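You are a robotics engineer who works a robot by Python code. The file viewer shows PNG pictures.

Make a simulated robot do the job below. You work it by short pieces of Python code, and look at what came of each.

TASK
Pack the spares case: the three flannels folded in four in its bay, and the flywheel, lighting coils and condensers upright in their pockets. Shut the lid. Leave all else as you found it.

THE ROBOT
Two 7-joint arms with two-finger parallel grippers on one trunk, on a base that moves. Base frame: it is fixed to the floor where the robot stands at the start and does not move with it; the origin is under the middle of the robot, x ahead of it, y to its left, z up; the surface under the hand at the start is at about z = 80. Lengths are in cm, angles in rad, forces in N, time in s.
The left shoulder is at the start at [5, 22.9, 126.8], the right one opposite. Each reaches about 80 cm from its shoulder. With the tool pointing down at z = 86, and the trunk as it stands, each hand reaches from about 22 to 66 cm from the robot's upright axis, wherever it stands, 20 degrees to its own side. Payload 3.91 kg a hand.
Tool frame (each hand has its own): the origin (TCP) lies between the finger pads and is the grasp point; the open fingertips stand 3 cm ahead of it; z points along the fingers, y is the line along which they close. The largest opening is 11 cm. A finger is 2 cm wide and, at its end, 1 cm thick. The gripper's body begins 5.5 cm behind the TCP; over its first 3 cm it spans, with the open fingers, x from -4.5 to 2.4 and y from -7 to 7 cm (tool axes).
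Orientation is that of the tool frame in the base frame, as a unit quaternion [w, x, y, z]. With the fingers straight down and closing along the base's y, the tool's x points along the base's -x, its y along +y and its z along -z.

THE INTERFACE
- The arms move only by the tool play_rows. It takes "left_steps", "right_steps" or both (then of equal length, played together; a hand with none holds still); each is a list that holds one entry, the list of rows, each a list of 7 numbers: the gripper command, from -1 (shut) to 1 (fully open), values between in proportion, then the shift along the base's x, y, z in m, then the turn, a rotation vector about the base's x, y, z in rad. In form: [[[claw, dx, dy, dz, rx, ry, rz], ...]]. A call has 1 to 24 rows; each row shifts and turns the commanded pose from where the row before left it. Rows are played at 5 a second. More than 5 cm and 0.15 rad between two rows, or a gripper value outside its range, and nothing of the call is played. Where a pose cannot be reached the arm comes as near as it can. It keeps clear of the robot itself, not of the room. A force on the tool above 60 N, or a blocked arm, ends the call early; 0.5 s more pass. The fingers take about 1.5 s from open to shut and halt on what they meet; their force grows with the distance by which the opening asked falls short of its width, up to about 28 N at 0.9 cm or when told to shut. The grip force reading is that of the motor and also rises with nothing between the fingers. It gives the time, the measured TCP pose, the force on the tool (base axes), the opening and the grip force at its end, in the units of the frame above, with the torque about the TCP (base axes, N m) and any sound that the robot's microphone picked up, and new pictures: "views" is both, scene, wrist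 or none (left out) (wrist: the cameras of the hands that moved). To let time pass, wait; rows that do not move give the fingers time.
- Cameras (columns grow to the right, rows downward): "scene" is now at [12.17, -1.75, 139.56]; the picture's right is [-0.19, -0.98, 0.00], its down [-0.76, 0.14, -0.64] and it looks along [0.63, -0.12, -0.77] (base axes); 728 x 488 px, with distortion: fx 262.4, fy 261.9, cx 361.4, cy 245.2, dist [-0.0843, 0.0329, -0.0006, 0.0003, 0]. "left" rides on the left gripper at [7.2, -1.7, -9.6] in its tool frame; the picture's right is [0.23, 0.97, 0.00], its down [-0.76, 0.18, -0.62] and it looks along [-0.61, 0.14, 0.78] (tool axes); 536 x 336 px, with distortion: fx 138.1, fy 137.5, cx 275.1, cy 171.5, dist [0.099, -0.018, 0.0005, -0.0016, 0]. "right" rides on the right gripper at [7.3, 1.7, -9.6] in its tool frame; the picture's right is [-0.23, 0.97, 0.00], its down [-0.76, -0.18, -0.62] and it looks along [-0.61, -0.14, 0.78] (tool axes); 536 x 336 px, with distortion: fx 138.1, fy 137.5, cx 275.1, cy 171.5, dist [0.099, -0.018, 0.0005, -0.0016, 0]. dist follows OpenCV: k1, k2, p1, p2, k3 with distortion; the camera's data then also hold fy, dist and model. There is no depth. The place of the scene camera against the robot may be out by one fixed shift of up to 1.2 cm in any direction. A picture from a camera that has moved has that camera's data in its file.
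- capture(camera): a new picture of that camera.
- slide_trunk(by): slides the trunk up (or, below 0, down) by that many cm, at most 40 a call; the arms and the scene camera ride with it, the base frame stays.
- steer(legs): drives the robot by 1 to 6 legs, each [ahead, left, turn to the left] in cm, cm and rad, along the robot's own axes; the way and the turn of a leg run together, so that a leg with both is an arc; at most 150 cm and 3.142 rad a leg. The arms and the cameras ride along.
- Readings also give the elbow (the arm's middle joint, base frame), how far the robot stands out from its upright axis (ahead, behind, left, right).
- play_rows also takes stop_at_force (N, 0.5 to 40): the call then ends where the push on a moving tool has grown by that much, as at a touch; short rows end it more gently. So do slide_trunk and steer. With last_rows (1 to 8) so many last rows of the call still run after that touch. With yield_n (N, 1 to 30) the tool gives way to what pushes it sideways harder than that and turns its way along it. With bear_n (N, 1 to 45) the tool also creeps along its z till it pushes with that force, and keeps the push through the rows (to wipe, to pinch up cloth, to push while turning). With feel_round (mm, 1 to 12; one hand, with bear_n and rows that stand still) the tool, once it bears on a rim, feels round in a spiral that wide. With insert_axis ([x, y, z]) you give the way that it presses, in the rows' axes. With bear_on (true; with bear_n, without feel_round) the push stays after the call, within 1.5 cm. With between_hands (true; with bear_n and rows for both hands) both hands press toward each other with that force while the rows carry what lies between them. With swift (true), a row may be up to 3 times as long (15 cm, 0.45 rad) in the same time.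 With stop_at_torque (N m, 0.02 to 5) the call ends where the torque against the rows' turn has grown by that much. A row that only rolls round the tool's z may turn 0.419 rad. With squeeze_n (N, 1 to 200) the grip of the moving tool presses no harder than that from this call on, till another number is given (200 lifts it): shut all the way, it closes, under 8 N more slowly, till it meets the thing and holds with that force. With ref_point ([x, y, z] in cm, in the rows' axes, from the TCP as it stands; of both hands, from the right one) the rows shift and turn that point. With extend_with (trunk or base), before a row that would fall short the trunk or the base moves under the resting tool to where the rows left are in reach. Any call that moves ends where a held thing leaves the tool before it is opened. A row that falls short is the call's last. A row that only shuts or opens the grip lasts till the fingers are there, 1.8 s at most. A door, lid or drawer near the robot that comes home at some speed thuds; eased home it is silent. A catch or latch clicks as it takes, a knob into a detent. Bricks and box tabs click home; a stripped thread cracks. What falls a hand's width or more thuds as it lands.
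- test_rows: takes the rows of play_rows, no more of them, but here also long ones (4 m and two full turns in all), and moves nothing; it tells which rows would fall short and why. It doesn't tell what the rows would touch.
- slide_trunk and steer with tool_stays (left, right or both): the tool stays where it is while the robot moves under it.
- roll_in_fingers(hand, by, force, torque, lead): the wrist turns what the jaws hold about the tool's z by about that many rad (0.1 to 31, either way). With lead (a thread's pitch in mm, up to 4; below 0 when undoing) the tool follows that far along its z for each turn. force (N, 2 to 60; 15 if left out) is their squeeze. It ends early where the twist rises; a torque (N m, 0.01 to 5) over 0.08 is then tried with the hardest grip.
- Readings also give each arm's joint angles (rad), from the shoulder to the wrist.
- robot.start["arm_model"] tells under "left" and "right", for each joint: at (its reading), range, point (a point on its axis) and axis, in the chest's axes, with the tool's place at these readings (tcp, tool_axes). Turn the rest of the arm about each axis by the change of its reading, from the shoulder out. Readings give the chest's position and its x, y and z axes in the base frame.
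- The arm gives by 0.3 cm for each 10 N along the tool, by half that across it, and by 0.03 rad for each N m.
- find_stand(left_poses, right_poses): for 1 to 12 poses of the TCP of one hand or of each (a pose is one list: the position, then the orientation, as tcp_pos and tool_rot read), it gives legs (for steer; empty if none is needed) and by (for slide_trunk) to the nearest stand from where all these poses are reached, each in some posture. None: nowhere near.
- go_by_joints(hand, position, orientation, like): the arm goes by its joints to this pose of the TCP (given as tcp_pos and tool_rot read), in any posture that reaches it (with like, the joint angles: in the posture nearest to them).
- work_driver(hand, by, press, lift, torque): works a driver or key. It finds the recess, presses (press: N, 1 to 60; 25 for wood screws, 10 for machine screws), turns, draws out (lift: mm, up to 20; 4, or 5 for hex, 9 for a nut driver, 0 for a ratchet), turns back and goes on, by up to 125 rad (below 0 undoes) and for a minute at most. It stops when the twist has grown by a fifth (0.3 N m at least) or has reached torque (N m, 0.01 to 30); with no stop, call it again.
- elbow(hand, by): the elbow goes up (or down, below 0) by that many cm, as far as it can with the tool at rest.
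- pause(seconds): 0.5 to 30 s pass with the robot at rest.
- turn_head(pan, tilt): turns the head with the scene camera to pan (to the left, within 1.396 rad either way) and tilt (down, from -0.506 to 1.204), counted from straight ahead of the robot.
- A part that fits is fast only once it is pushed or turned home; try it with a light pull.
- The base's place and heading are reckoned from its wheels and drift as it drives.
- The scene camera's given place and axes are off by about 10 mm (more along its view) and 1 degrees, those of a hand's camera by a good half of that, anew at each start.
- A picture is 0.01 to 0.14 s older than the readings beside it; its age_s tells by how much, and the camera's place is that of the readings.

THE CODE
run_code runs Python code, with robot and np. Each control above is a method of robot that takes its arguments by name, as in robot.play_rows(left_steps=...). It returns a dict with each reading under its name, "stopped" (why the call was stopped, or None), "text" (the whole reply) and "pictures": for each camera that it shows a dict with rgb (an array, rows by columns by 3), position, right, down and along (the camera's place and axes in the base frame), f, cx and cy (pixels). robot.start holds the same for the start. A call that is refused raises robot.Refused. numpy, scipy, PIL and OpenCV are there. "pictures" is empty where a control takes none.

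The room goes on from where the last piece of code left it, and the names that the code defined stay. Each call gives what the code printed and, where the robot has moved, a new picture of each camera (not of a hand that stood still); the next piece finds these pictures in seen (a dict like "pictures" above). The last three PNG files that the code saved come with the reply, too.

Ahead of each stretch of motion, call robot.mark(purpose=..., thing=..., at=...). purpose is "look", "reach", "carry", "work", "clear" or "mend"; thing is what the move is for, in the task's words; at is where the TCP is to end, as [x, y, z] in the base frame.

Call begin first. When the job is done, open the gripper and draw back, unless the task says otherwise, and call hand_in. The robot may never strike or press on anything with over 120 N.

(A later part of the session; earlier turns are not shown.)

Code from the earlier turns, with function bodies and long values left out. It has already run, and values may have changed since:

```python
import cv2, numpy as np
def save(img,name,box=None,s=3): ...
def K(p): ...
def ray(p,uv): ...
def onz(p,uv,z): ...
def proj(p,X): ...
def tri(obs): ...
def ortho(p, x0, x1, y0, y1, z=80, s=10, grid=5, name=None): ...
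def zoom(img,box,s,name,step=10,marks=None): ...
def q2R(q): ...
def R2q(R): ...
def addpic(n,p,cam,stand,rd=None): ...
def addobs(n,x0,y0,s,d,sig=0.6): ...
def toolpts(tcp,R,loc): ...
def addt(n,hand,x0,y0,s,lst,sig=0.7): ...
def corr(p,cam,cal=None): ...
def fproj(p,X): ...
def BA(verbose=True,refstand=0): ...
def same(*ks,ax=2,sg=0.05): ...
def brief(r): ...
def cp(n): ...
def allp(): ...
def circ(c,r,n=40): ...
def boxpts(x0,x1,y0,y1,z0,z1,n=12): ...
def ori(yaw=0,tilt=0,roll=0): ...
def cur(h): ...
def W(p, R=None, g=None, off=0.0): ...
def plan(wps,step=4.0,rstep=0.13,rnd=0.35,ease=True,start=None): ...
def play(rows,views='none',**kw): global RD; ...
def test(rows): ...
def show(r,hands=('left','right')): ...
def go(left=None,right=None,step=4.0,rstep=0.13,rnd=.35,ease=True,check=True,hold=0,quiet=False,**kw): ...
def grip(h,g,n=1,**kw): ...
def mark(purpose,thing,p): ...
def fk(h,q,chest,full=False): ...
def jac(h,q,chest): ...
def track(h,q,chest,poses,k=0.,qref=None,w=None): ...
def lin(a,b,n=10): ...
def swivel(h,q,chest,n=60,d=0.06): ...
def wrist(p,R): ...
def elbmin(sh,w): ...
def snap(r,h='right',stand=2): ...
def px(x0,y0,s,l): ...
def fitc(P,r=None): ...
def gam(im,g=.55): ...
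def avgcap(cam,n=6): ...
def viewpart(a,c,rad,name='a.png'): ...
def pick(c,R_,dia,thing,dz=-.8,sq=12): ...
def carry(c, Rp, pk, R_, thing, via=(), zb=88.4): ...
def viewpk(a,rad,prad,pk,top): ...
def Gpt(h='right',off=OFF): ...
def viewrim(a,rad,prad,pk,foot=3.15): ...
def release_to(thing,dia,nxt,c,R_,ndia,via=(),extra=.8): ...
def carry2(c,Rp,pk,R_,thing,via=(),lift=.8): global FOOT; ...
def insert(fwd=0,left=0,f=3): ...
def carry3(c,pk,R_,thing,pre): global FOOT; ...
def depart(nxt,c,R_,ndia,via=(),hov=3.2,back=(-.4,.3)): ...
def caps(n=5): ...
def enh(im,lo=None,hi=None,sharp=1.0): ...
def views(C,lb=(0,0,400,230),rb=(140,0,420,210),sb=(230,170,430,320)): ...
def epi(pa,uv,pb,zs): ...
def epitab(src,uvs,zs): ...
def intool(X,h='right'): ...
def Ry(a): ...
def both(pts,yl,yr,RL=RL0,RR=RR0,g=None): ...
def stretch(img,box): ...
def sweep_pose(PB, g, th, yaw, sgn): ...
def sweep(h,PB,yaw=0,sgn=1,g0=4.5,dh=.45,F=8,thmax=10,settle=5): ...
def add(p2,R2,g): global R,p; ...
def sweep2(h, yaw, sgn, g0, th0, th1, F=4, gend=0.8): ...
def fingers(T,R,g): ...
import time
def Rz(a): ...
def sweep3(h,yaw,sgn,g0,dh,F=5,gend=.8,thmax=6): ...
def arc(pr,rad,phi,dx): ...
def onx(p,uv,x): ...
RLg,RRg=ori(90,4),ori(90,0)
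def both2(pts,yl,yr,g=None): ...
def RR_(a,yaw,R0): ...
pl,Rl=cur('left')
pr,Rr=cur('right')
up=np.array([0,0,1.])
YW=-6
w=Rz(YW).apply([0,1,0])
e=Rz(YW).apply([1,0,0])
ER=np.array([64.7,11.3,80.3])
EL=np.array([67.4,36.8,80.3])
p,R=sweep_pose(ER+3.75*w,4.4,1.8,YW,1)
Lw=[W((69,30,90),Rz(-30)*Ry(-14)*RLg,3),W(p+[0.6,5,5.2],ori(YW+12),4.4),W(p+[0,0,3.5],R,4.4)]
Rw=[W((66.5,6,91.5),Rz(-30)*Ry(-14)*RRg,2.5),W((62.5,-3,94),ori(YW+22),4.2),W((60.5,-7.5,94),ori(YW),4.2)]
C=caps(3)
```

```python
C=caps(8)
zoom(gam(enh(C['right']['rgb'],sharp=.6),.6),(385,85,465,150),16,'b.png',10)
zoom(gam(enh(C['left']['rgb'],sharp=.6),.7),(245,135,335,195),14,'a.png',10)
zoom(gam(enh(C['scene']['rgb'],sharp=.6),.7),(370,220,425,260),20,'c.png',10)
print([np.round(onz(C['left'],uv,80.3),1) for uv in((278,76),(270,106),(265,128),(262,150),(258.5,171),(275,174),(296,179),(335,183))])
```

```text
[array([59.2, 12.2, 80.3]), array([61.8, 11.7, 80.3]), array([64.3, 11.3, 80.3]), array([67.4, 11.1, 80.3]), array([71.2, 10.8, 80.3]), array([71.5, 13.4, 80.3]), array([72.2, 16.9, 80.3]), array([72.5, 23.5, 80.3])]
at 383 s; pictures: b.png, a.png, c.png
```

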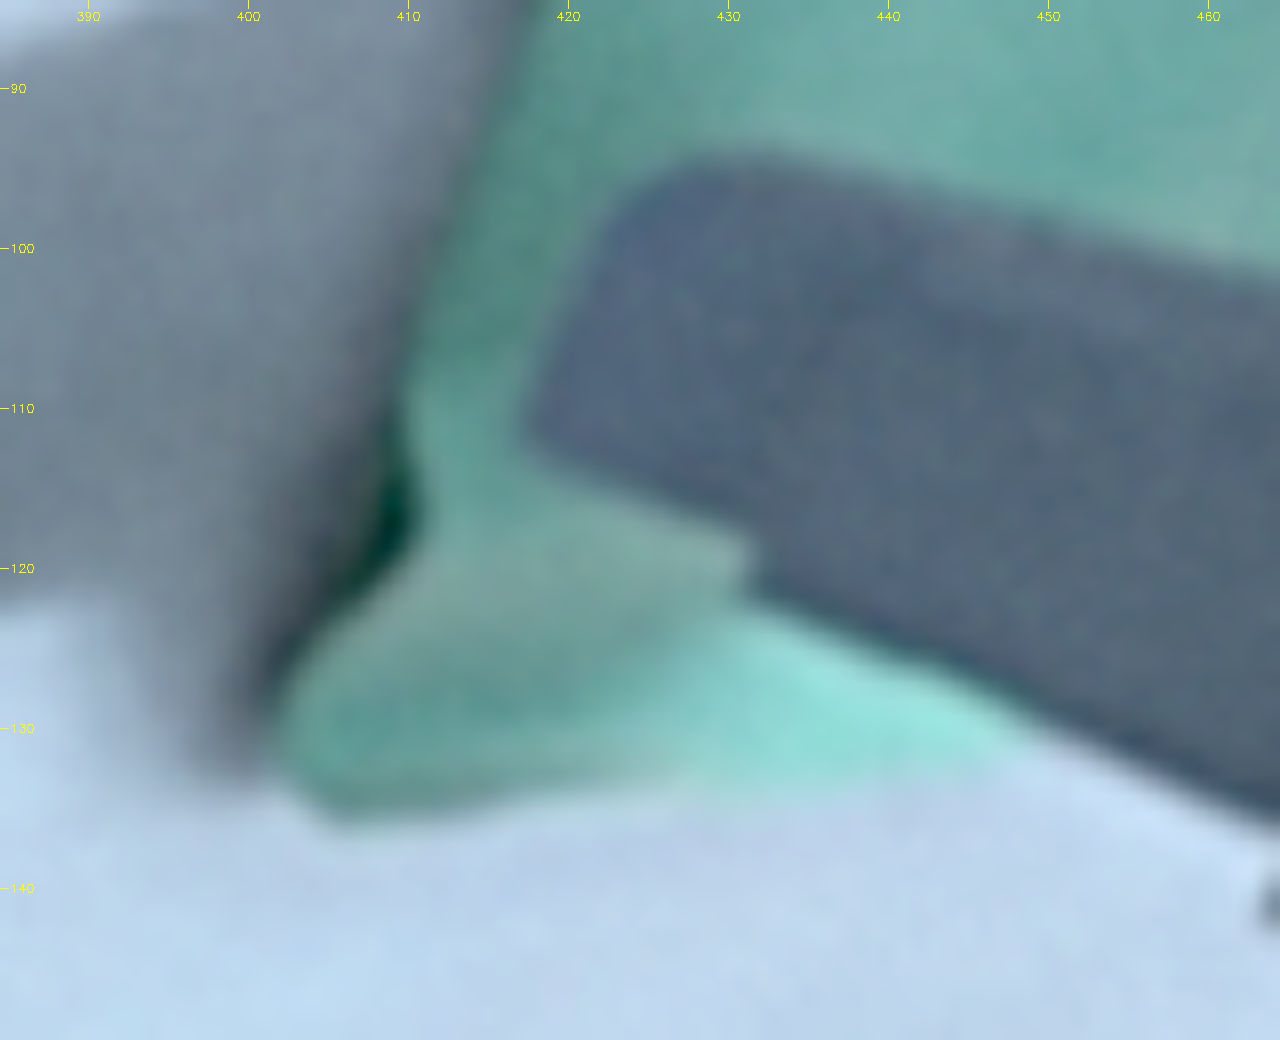

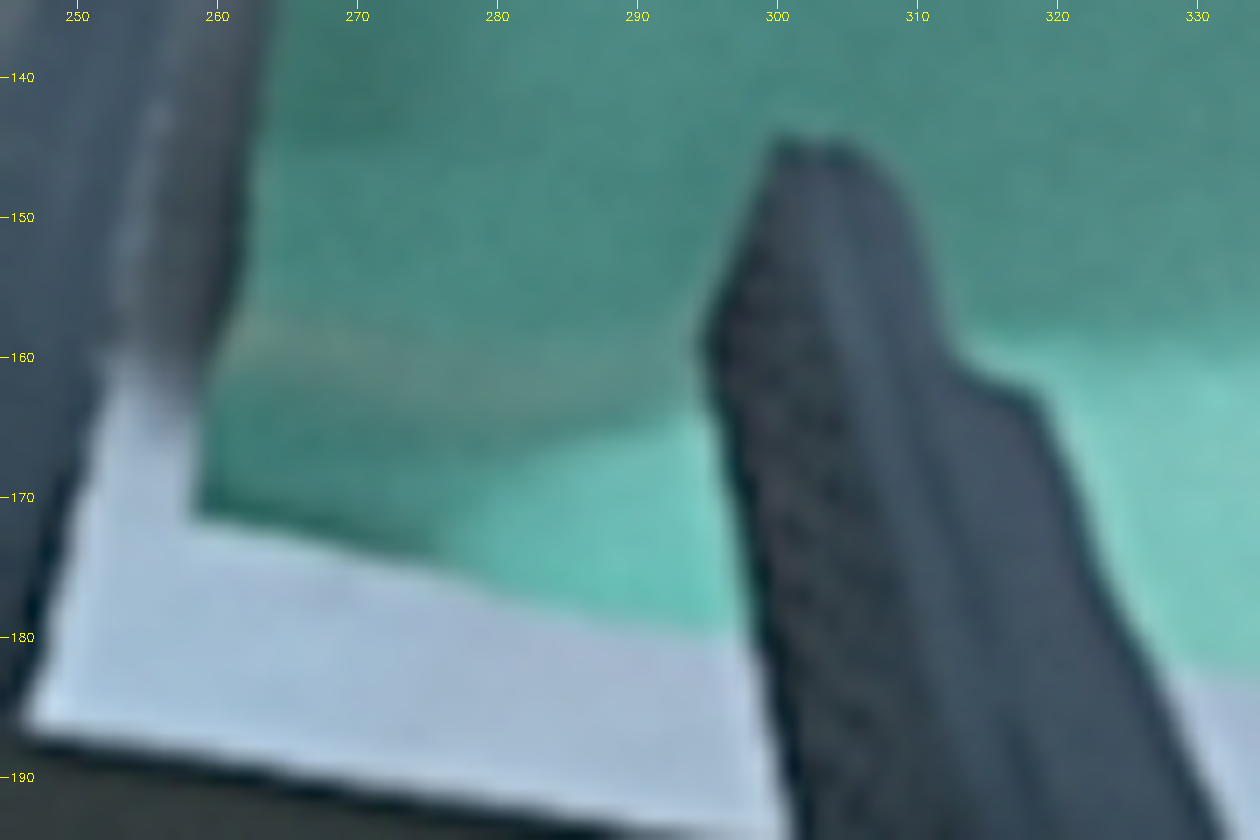

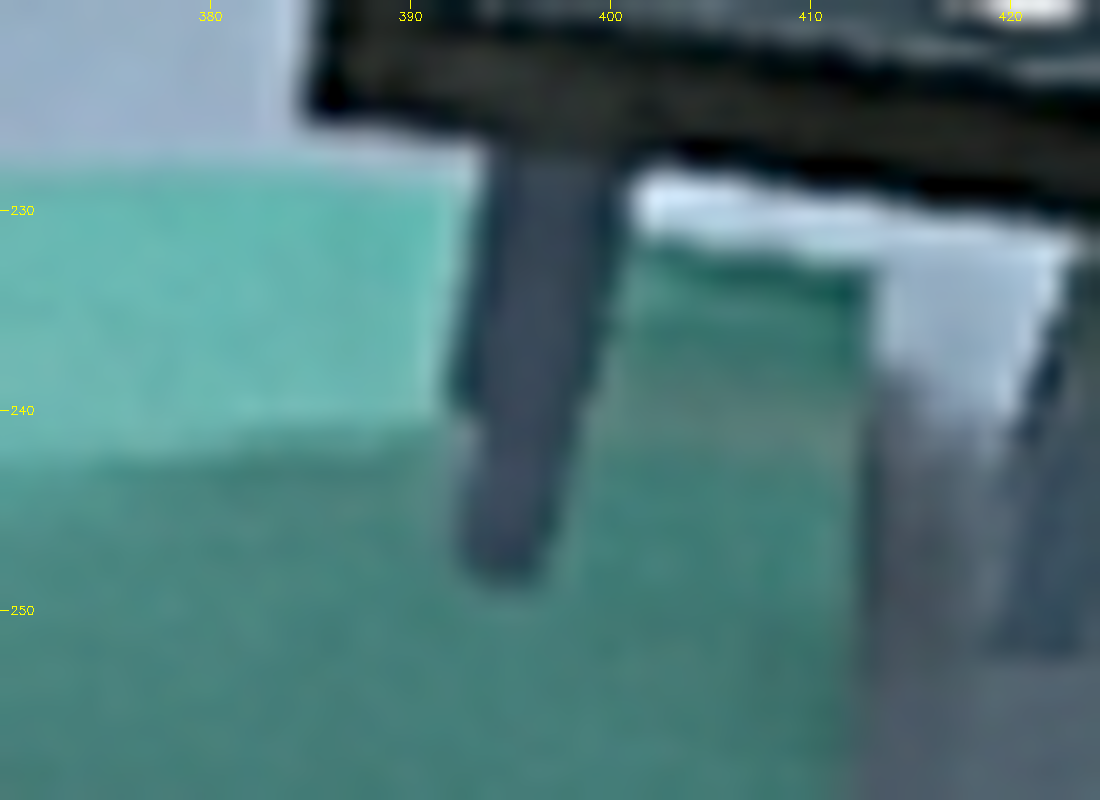

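```python
ER=np.array([64.95,11.2,80.3])
p,R=sweep_pose(ER+3.75*w,4.4,1.8,YW,1)
mark('reach','green flannel',p)
r=go(left=[W(p,R,4.4)],step=1.5)
mark('work','green flannel',p+1.9*w)
r=sweep3('left',YW,1,4.4,.17)
C=caps(3)
views(C,lb=(200,60,380,200),rb=(360,10,536,160),sb=(280,200,460,300))
```

```text
t 383.7 stopped None
  left [65.09, 12.67, 83.15] [0.003, 0.054, 0.998, 0.017] F [0.6, 0.6, 1.0] gap 4.4 g 0.1 elb [57.32, 38.1, 115.11] q [ 1.54 -0.09 -2.04  1.28 -1.48  1.15 -1.88]
   left joints allow a turn about the tool's z of: [1.047, -5.061] | stands out: [48.0, 30.0, 30.0, 57.0] | chest position: [21.63, 19.88, 116.85] | stops so far: 1
touch [65.09, 12.66, 82.83] [0.2, 0.8, 3.5] [-0.03, 0.09, -0.02]
t 392.0 stopped None
  left [65.24, 14.3, 82.9] [0.002, 0.049, 0.998, 0.05] F [0.3, 0.3, 4.1] gap 0.29 g 12.5 elb [57.29, 38.07, 115.29] q [ 1.55 -0.09 -2.06  1.28 -1.48  1.19 -1.87]
   left joints allow a turn about the tool's z of: [1.047, -5.061] | stands out: [48.0, 30.0, 30.0, 57.0] | chest position: [21.62, 19.89, 116.87] | stops so far: 1
at 392 s; pictures: scene, left, a.png, b.png, c.png
```

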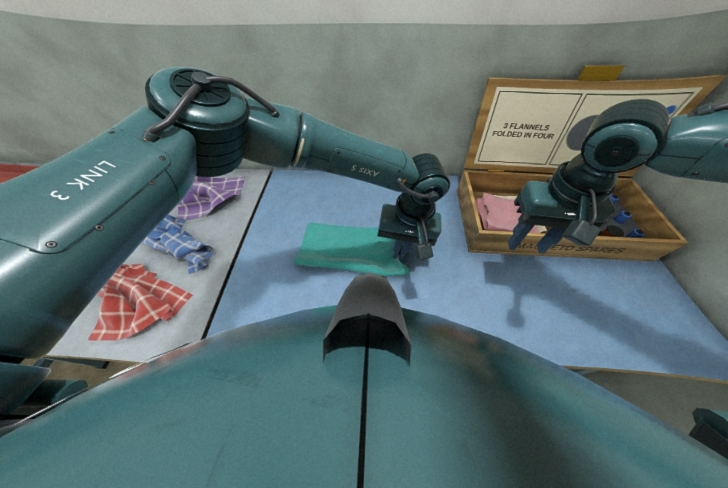

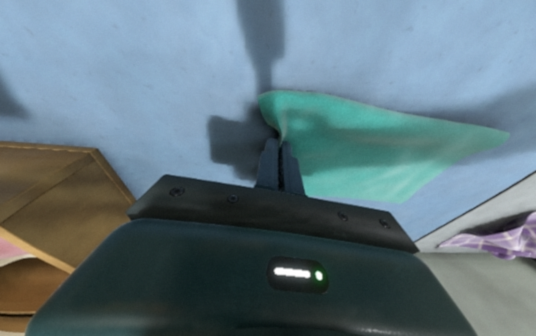

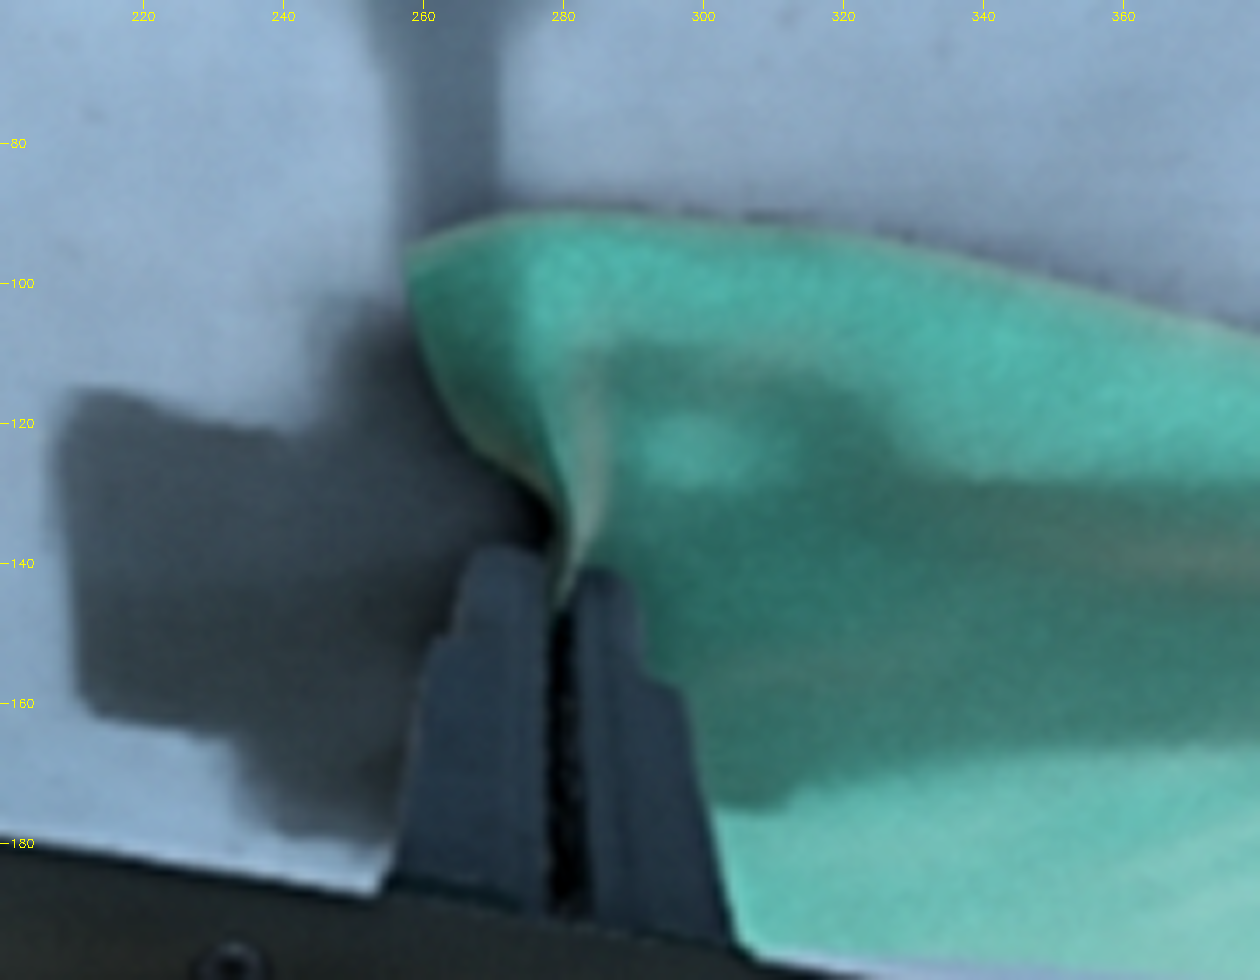

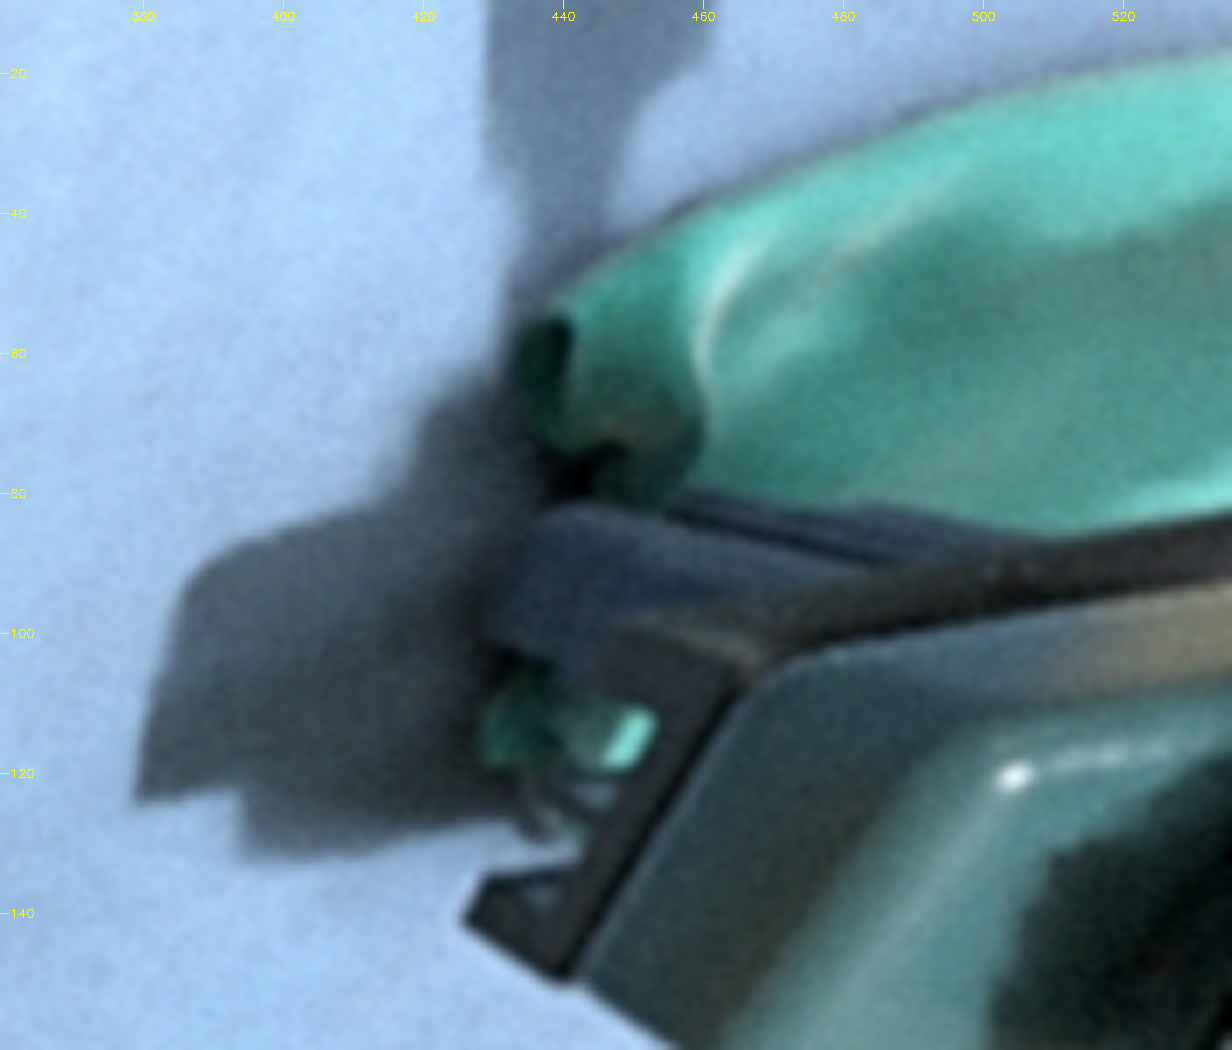

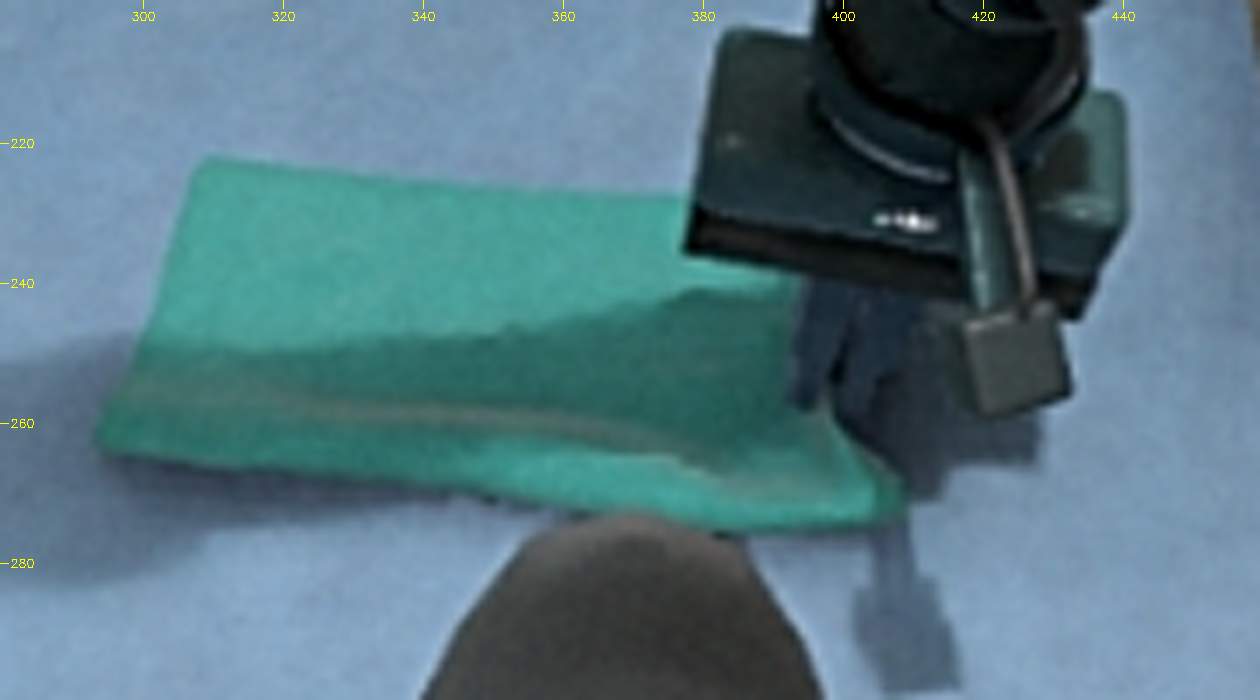

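```python
M0=np.array([64.95,11.2,0])
def S(s,z,dx=0): 
    q=M0+s*w+dx*e;q[2]=z;return q
print(Gpt('left',3), (Gpt('left',3)-M0)@w,(Gpt('left',3)-M0)@e,(EL-M0)@w,(EL-M0)@e)
mark('work','green flannel',S(11.5,93.7))
r=go(left=[W(S(5.4,84.5),ori(YW,0,2),0,3)],step=1.6)
C=caps(3)
views(C,lb=(200,60,380,200),rb=(360,10,536,160),sb=(280,200,460,300))
```

```text
[65.267 14.599 79.915] 3.4130221887018095 -0.040327107057517374 25.715855256433542 -0.23935001599965636
t 393.4 stopped None
  left [65.55, 16.46, 87.44] [-0.002, 0.053, 0.998, 0.014] F [0.4, 0.6, 0.6] gap 0.29 g 12.0 elb [57.69, 42.5, 118.21] q [ 1.64  0.05 -2.    1.44 -1.44  1.19 -1.89]
   left joints allow a turn about the tool's z of: [1.047, -5.061] | stands out: [48.0, 30.0, 30.0, 57.0] | chest position: [21.64, 19.88, 116.87] | stops so far: 1
at 394 s; pictures: scene, left, a.png, b.png, c.png
```

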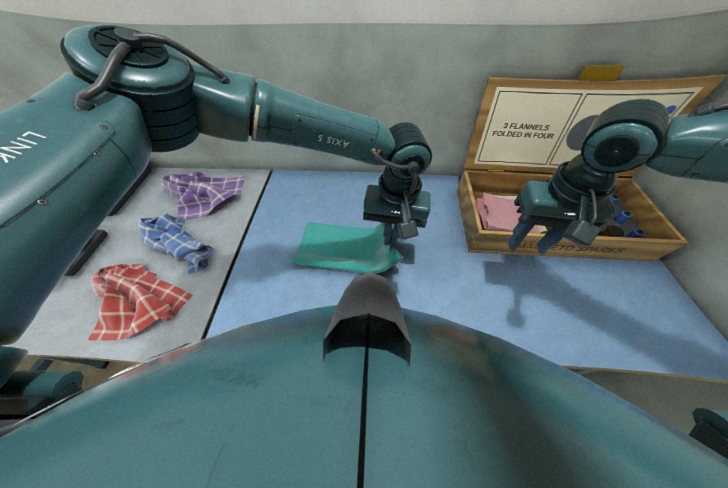

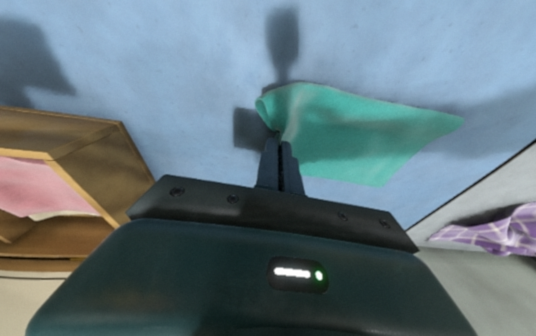

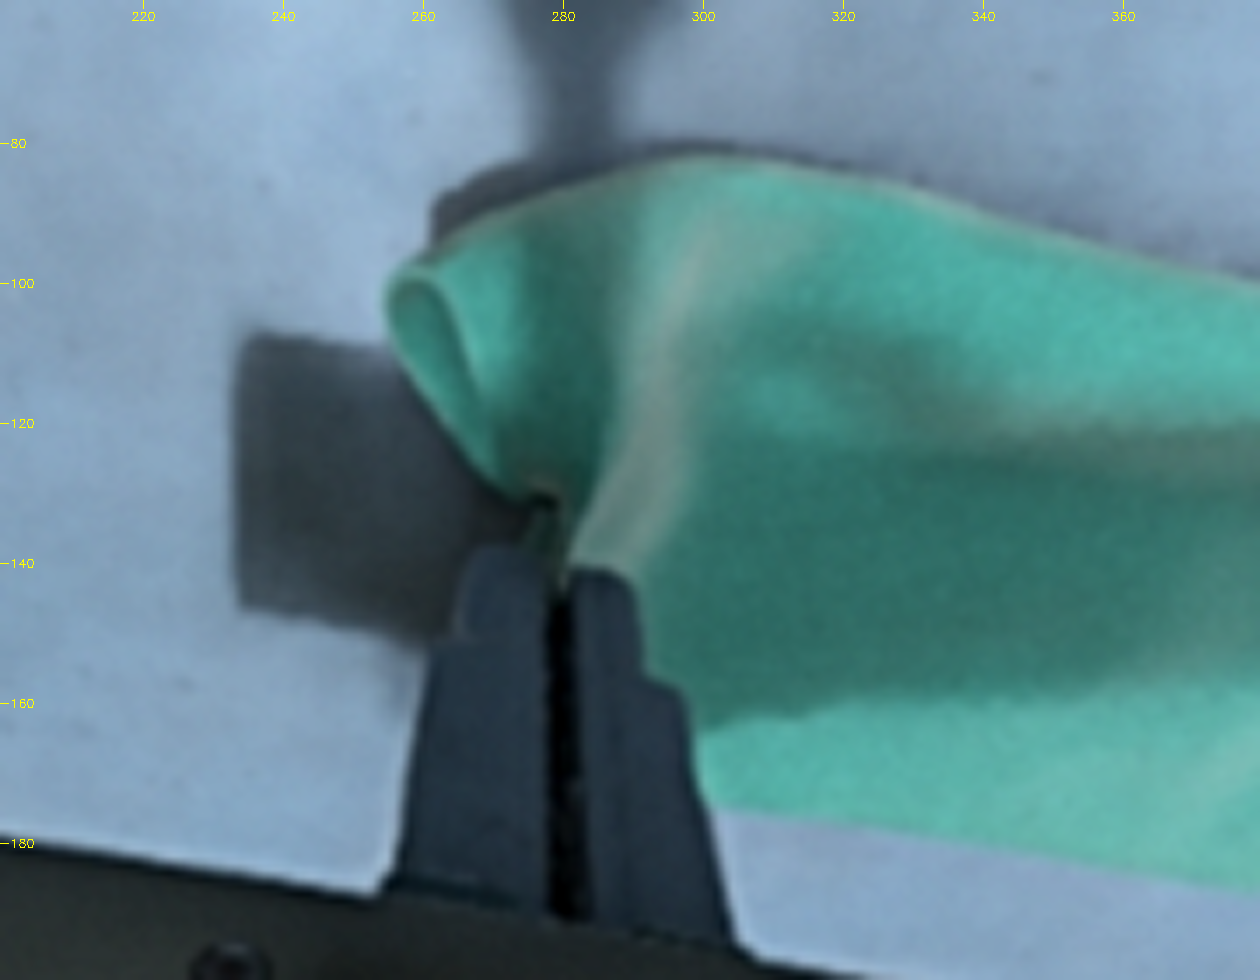

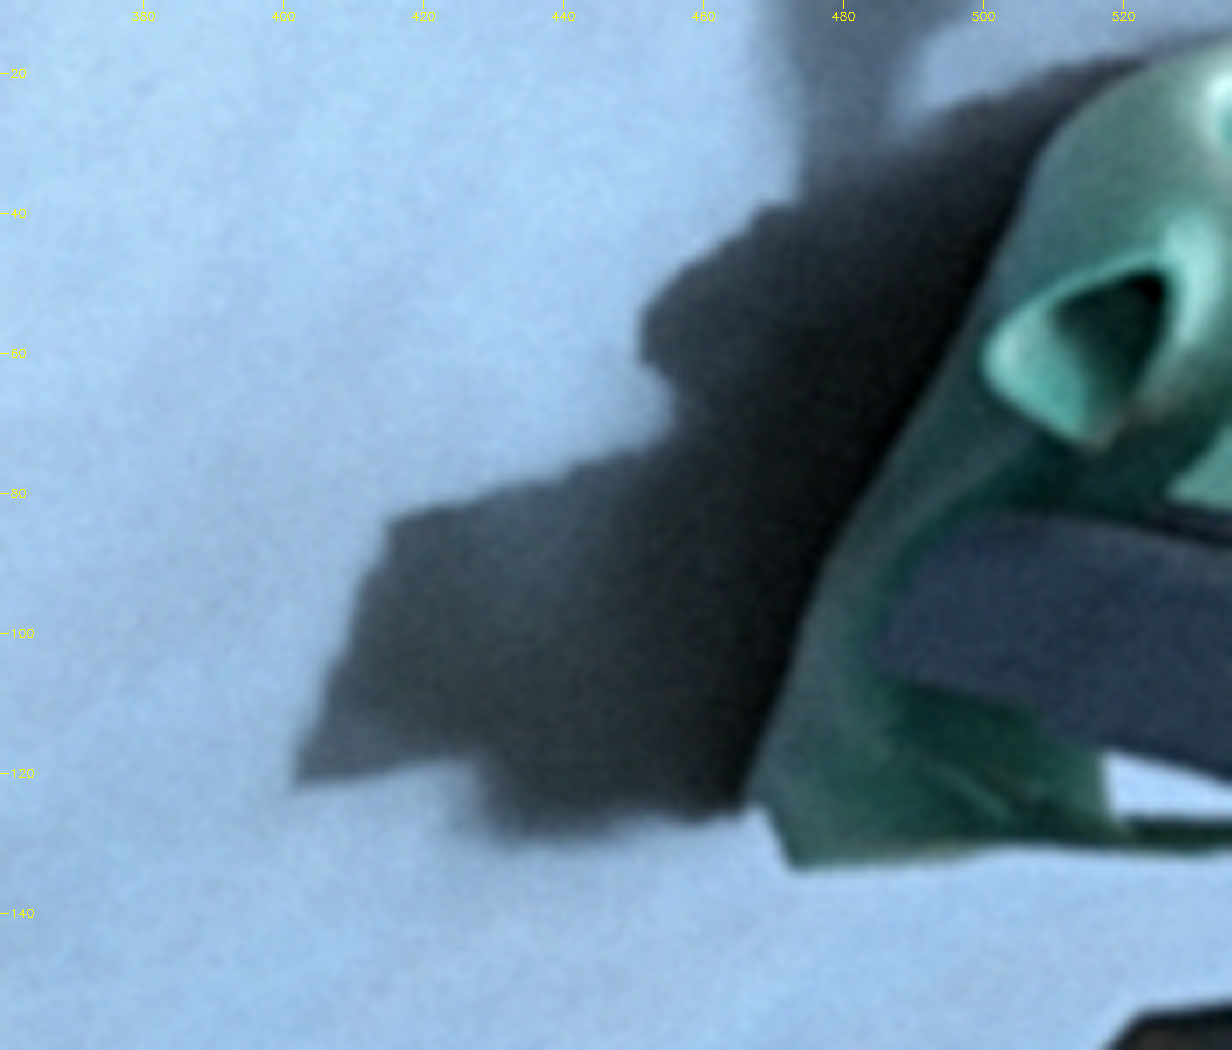

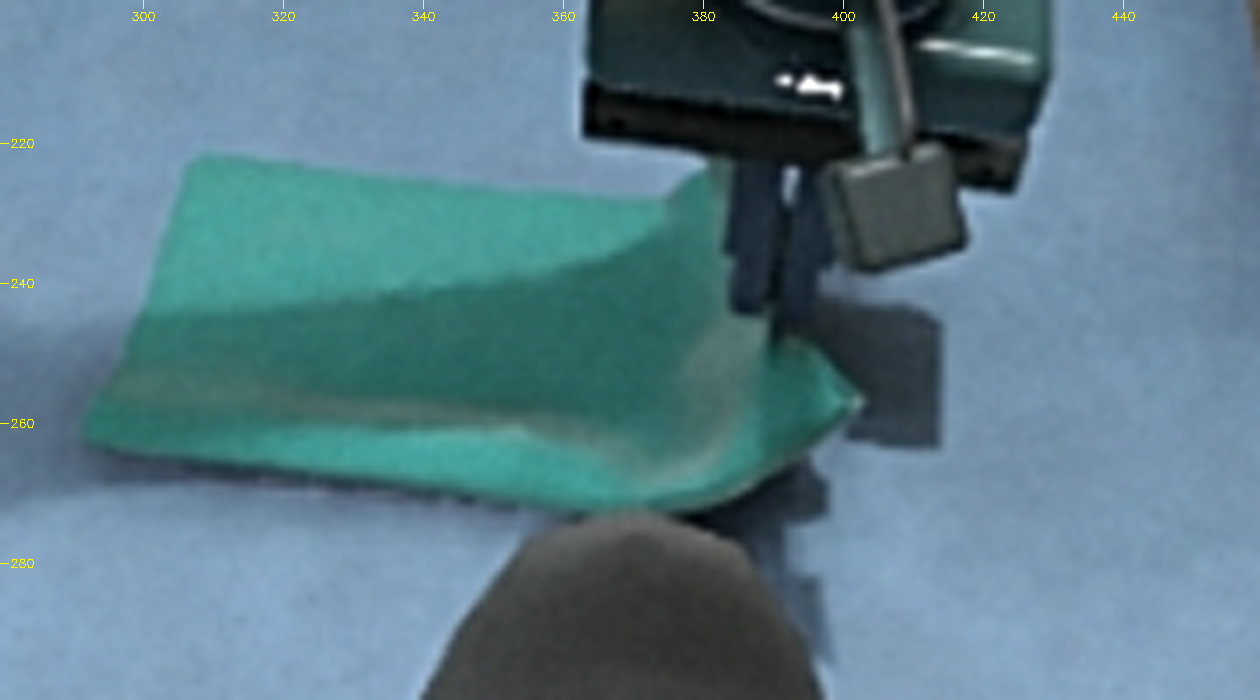

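```python
Lw=[W(S(11.3,90.3),ori(YW,0,-2),0,3),W(S(14.6,89.6,-.1),ori(YW,0,-15),0,3),W(S(19.4,85,-.2),ori(YW,0,-36),0,3),W(S(22.0,82.3,-.25),ori(YW,0,-44),0,3)]
mark('work','green flannel',Lw[-1][0])
r=go(left=Lw,step=2.0)
time.sleep(.5)
C=caps(3)
zoom(enh(C['left']['rgb'],sharp=.5),(160,20,400,220),5,'a.png',20)
zoom(enh(C['scene']['rgb'],sharp=.5),(250,190,410,290),8,'c.png',10)
ortho(C['scene'],52,80,14,44,80.8,30,2,'b.png');
```

```text
t 396.8 stopped None
  left [67.17, 35.15, 84.39] [-0.016, 0.049, 0.926, -0.374] F [0.5, 0.3, 1.0] gap 0.29 g 12.4 elb [46.6, 65.38, 109.62] q [ 1.23  0.88 -1.69  1.56 -0.97  0.86 -2.96]
   left joints allow a turn about the tool's z of: [0.0, -6.283] | stands out: [52.0, 30.0, 52.0, 57.0] | chest position: [21.64, 19.89, 116.88] | stops so far: 1
at 397 s; pictures: scene, left, a.png, c.png, b.png
```

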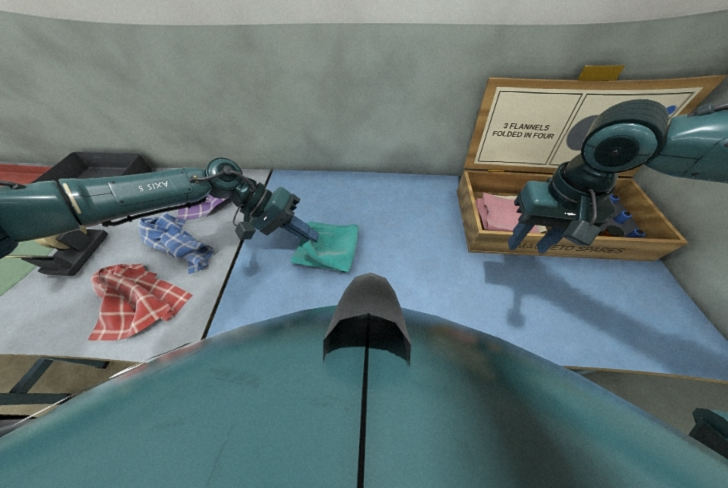

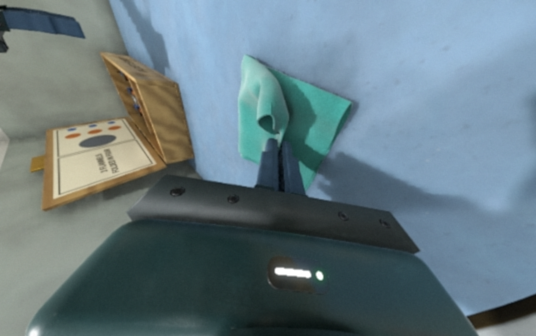

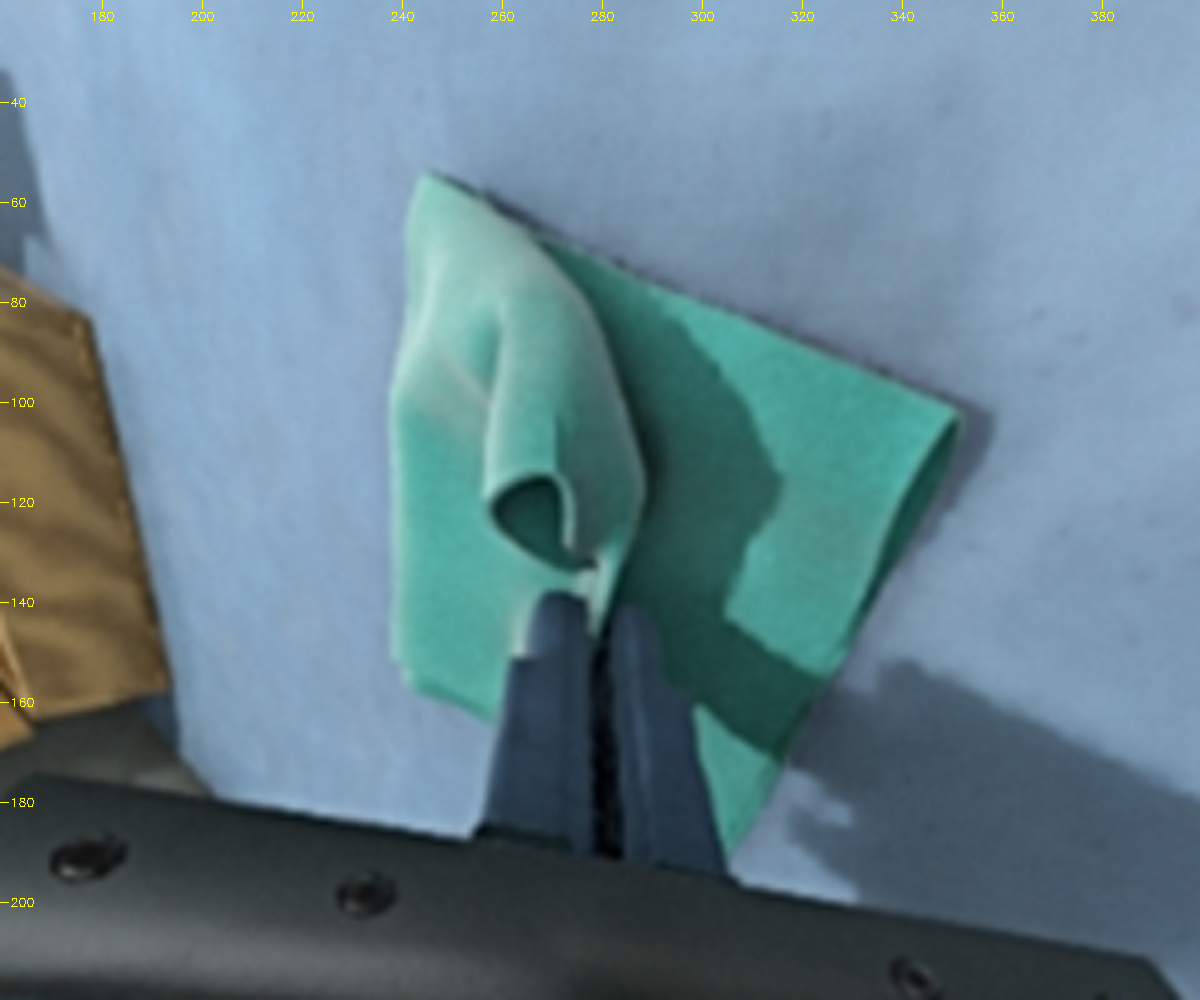

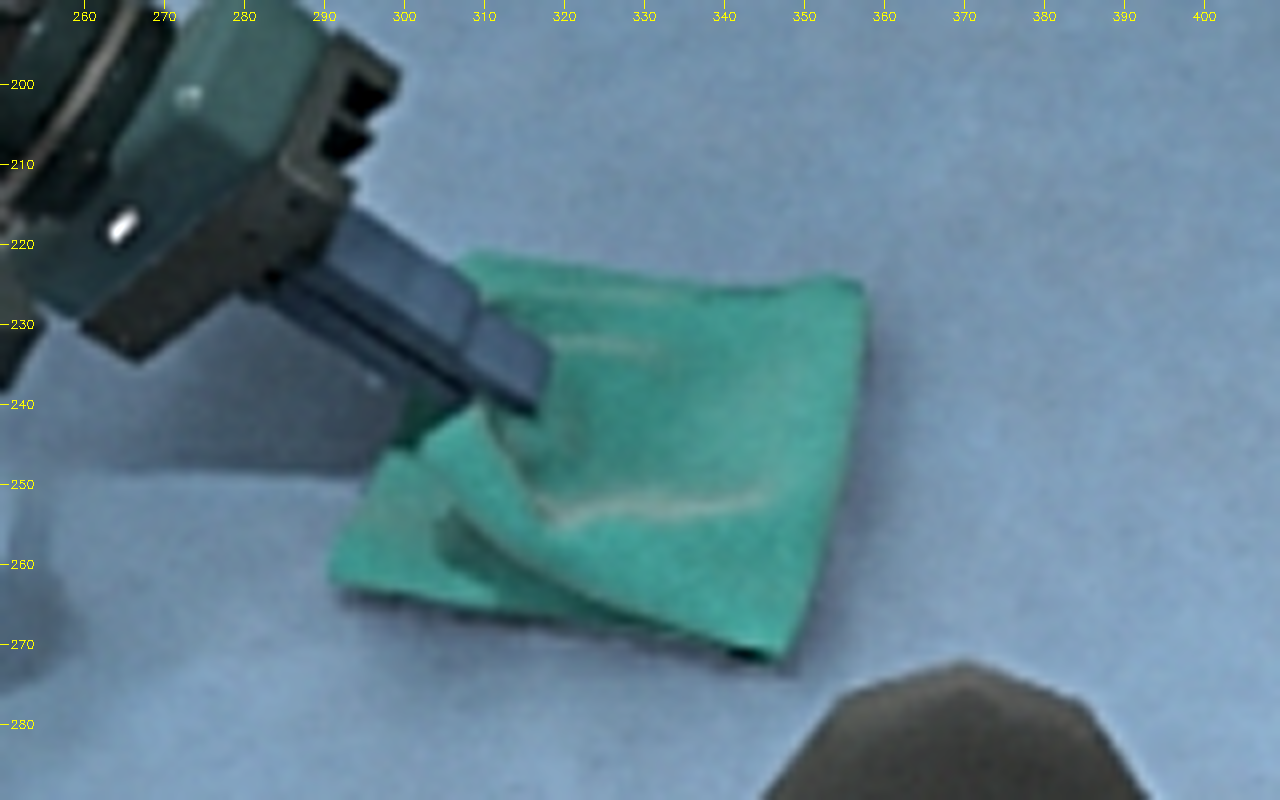

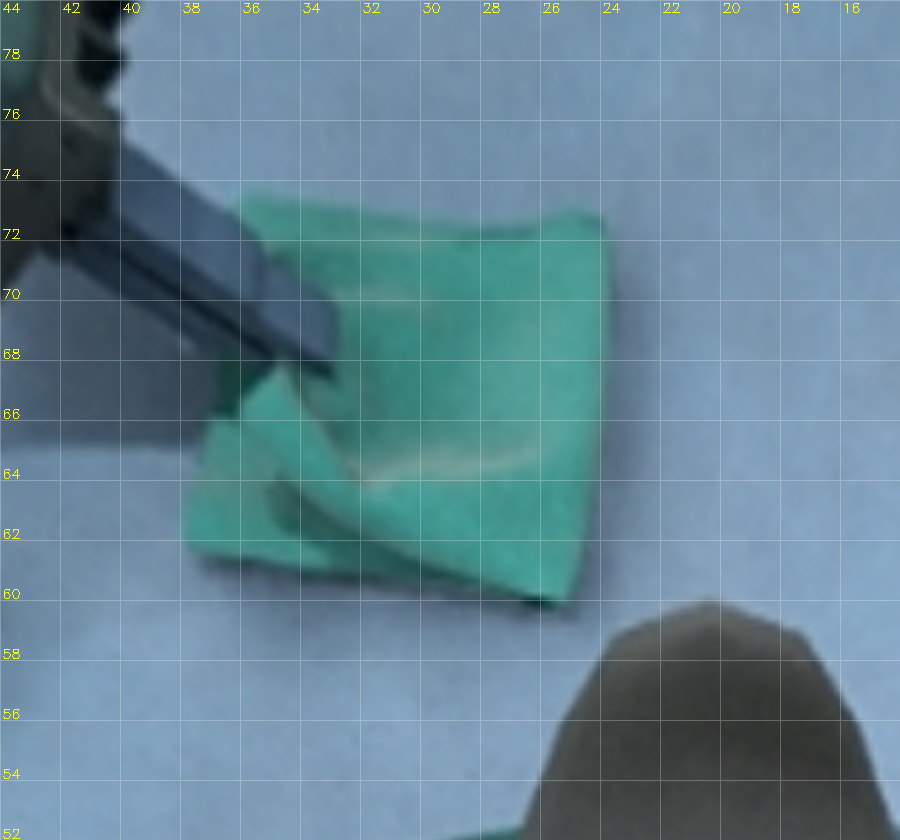

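```python
Rl=ori(YW,0,-44)
r=go(left=[W(S(22.9,82.1,-.35),Rl,0,3)],step=.6)
pl,Rl=cur('left')
mark('clear','green flannel',pl+6.5*w+3*up)
r=grip('left',1.9,2)
r=go(left=[W(pl+3.5*w+.7*up,Rl,1.9),W(pl+6.5*w+3*up,Rl,1.9)],step=1.3)
time.sleep(.8)
C=caps(3)
zoom(enh(C['left']['rgb'],sharp=.5),(160,20,400,220),5,'a.png',20)
zoom(enh(C['scene']['rgb'],sharp=.5),(250,190,410,290),8,'c.png',10)
ortho(C['scene'],52,80,14,44,80.8,30,2,'b.png');
```

```text
t 397.8 stopped None
  left [67.21, 36.08, 84.26] [-0.02, 0.047, 0.926, -0.374] F [0.6, 0.4, 1.0] gap 0.29 g 12.2 elb [46.3, 65.7, 109.51] q [ 1.22  0.9  -1.68  1.55 -0.96  0.88 -2.98]
   left joints allow a turn about the tool's z of: [0.0, -6.283] | stands out: [52.0, 30.0, 52.0, 57.0] | chest position: [21.65, 19.88, 116.88] | stops so far: 1
t 398.6 stopped None
  left [67.22, 36.09, 84.27] [-0.02, 0.047, 0.926, -0.374] F [0.6, 0.3, 1.1] gap 1.89 g 0.1 elb [46.3, 65.7, 109.51] q [ 1.22  0.9  -1.68  1.55 -0.96  0.88 -2.98]
   left joints allow a turn about the tool's z of: [0.0, -6.283] | stands out: [52.0, 30.0, 52.0, 57.0] | chest position: [21.64, 19.89, 116.88] | stops so far: 1
t 400.5 stopped None
  left [67.91, 42.57, 87.28] [-0.02, 0.047, 0.926, -0.373] F [0.5, 0.1, 1.0] gap 1.89 g 0.1 elb [42.61, 67.81, 107.8] q [ 1.02  1.   -1.3   1.5  -1.07  1.15 -3.  ]
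   left joints allow a turn about the tool's z of: [0.0, -6.283] | stands out: [52.0, 30.0, 54.0, 57.0] | chest position: [21.64, 19.89, 116.89] | stops so far: 1
at 400 s; pictures: scene, left, a.png, c.png, b.png
```

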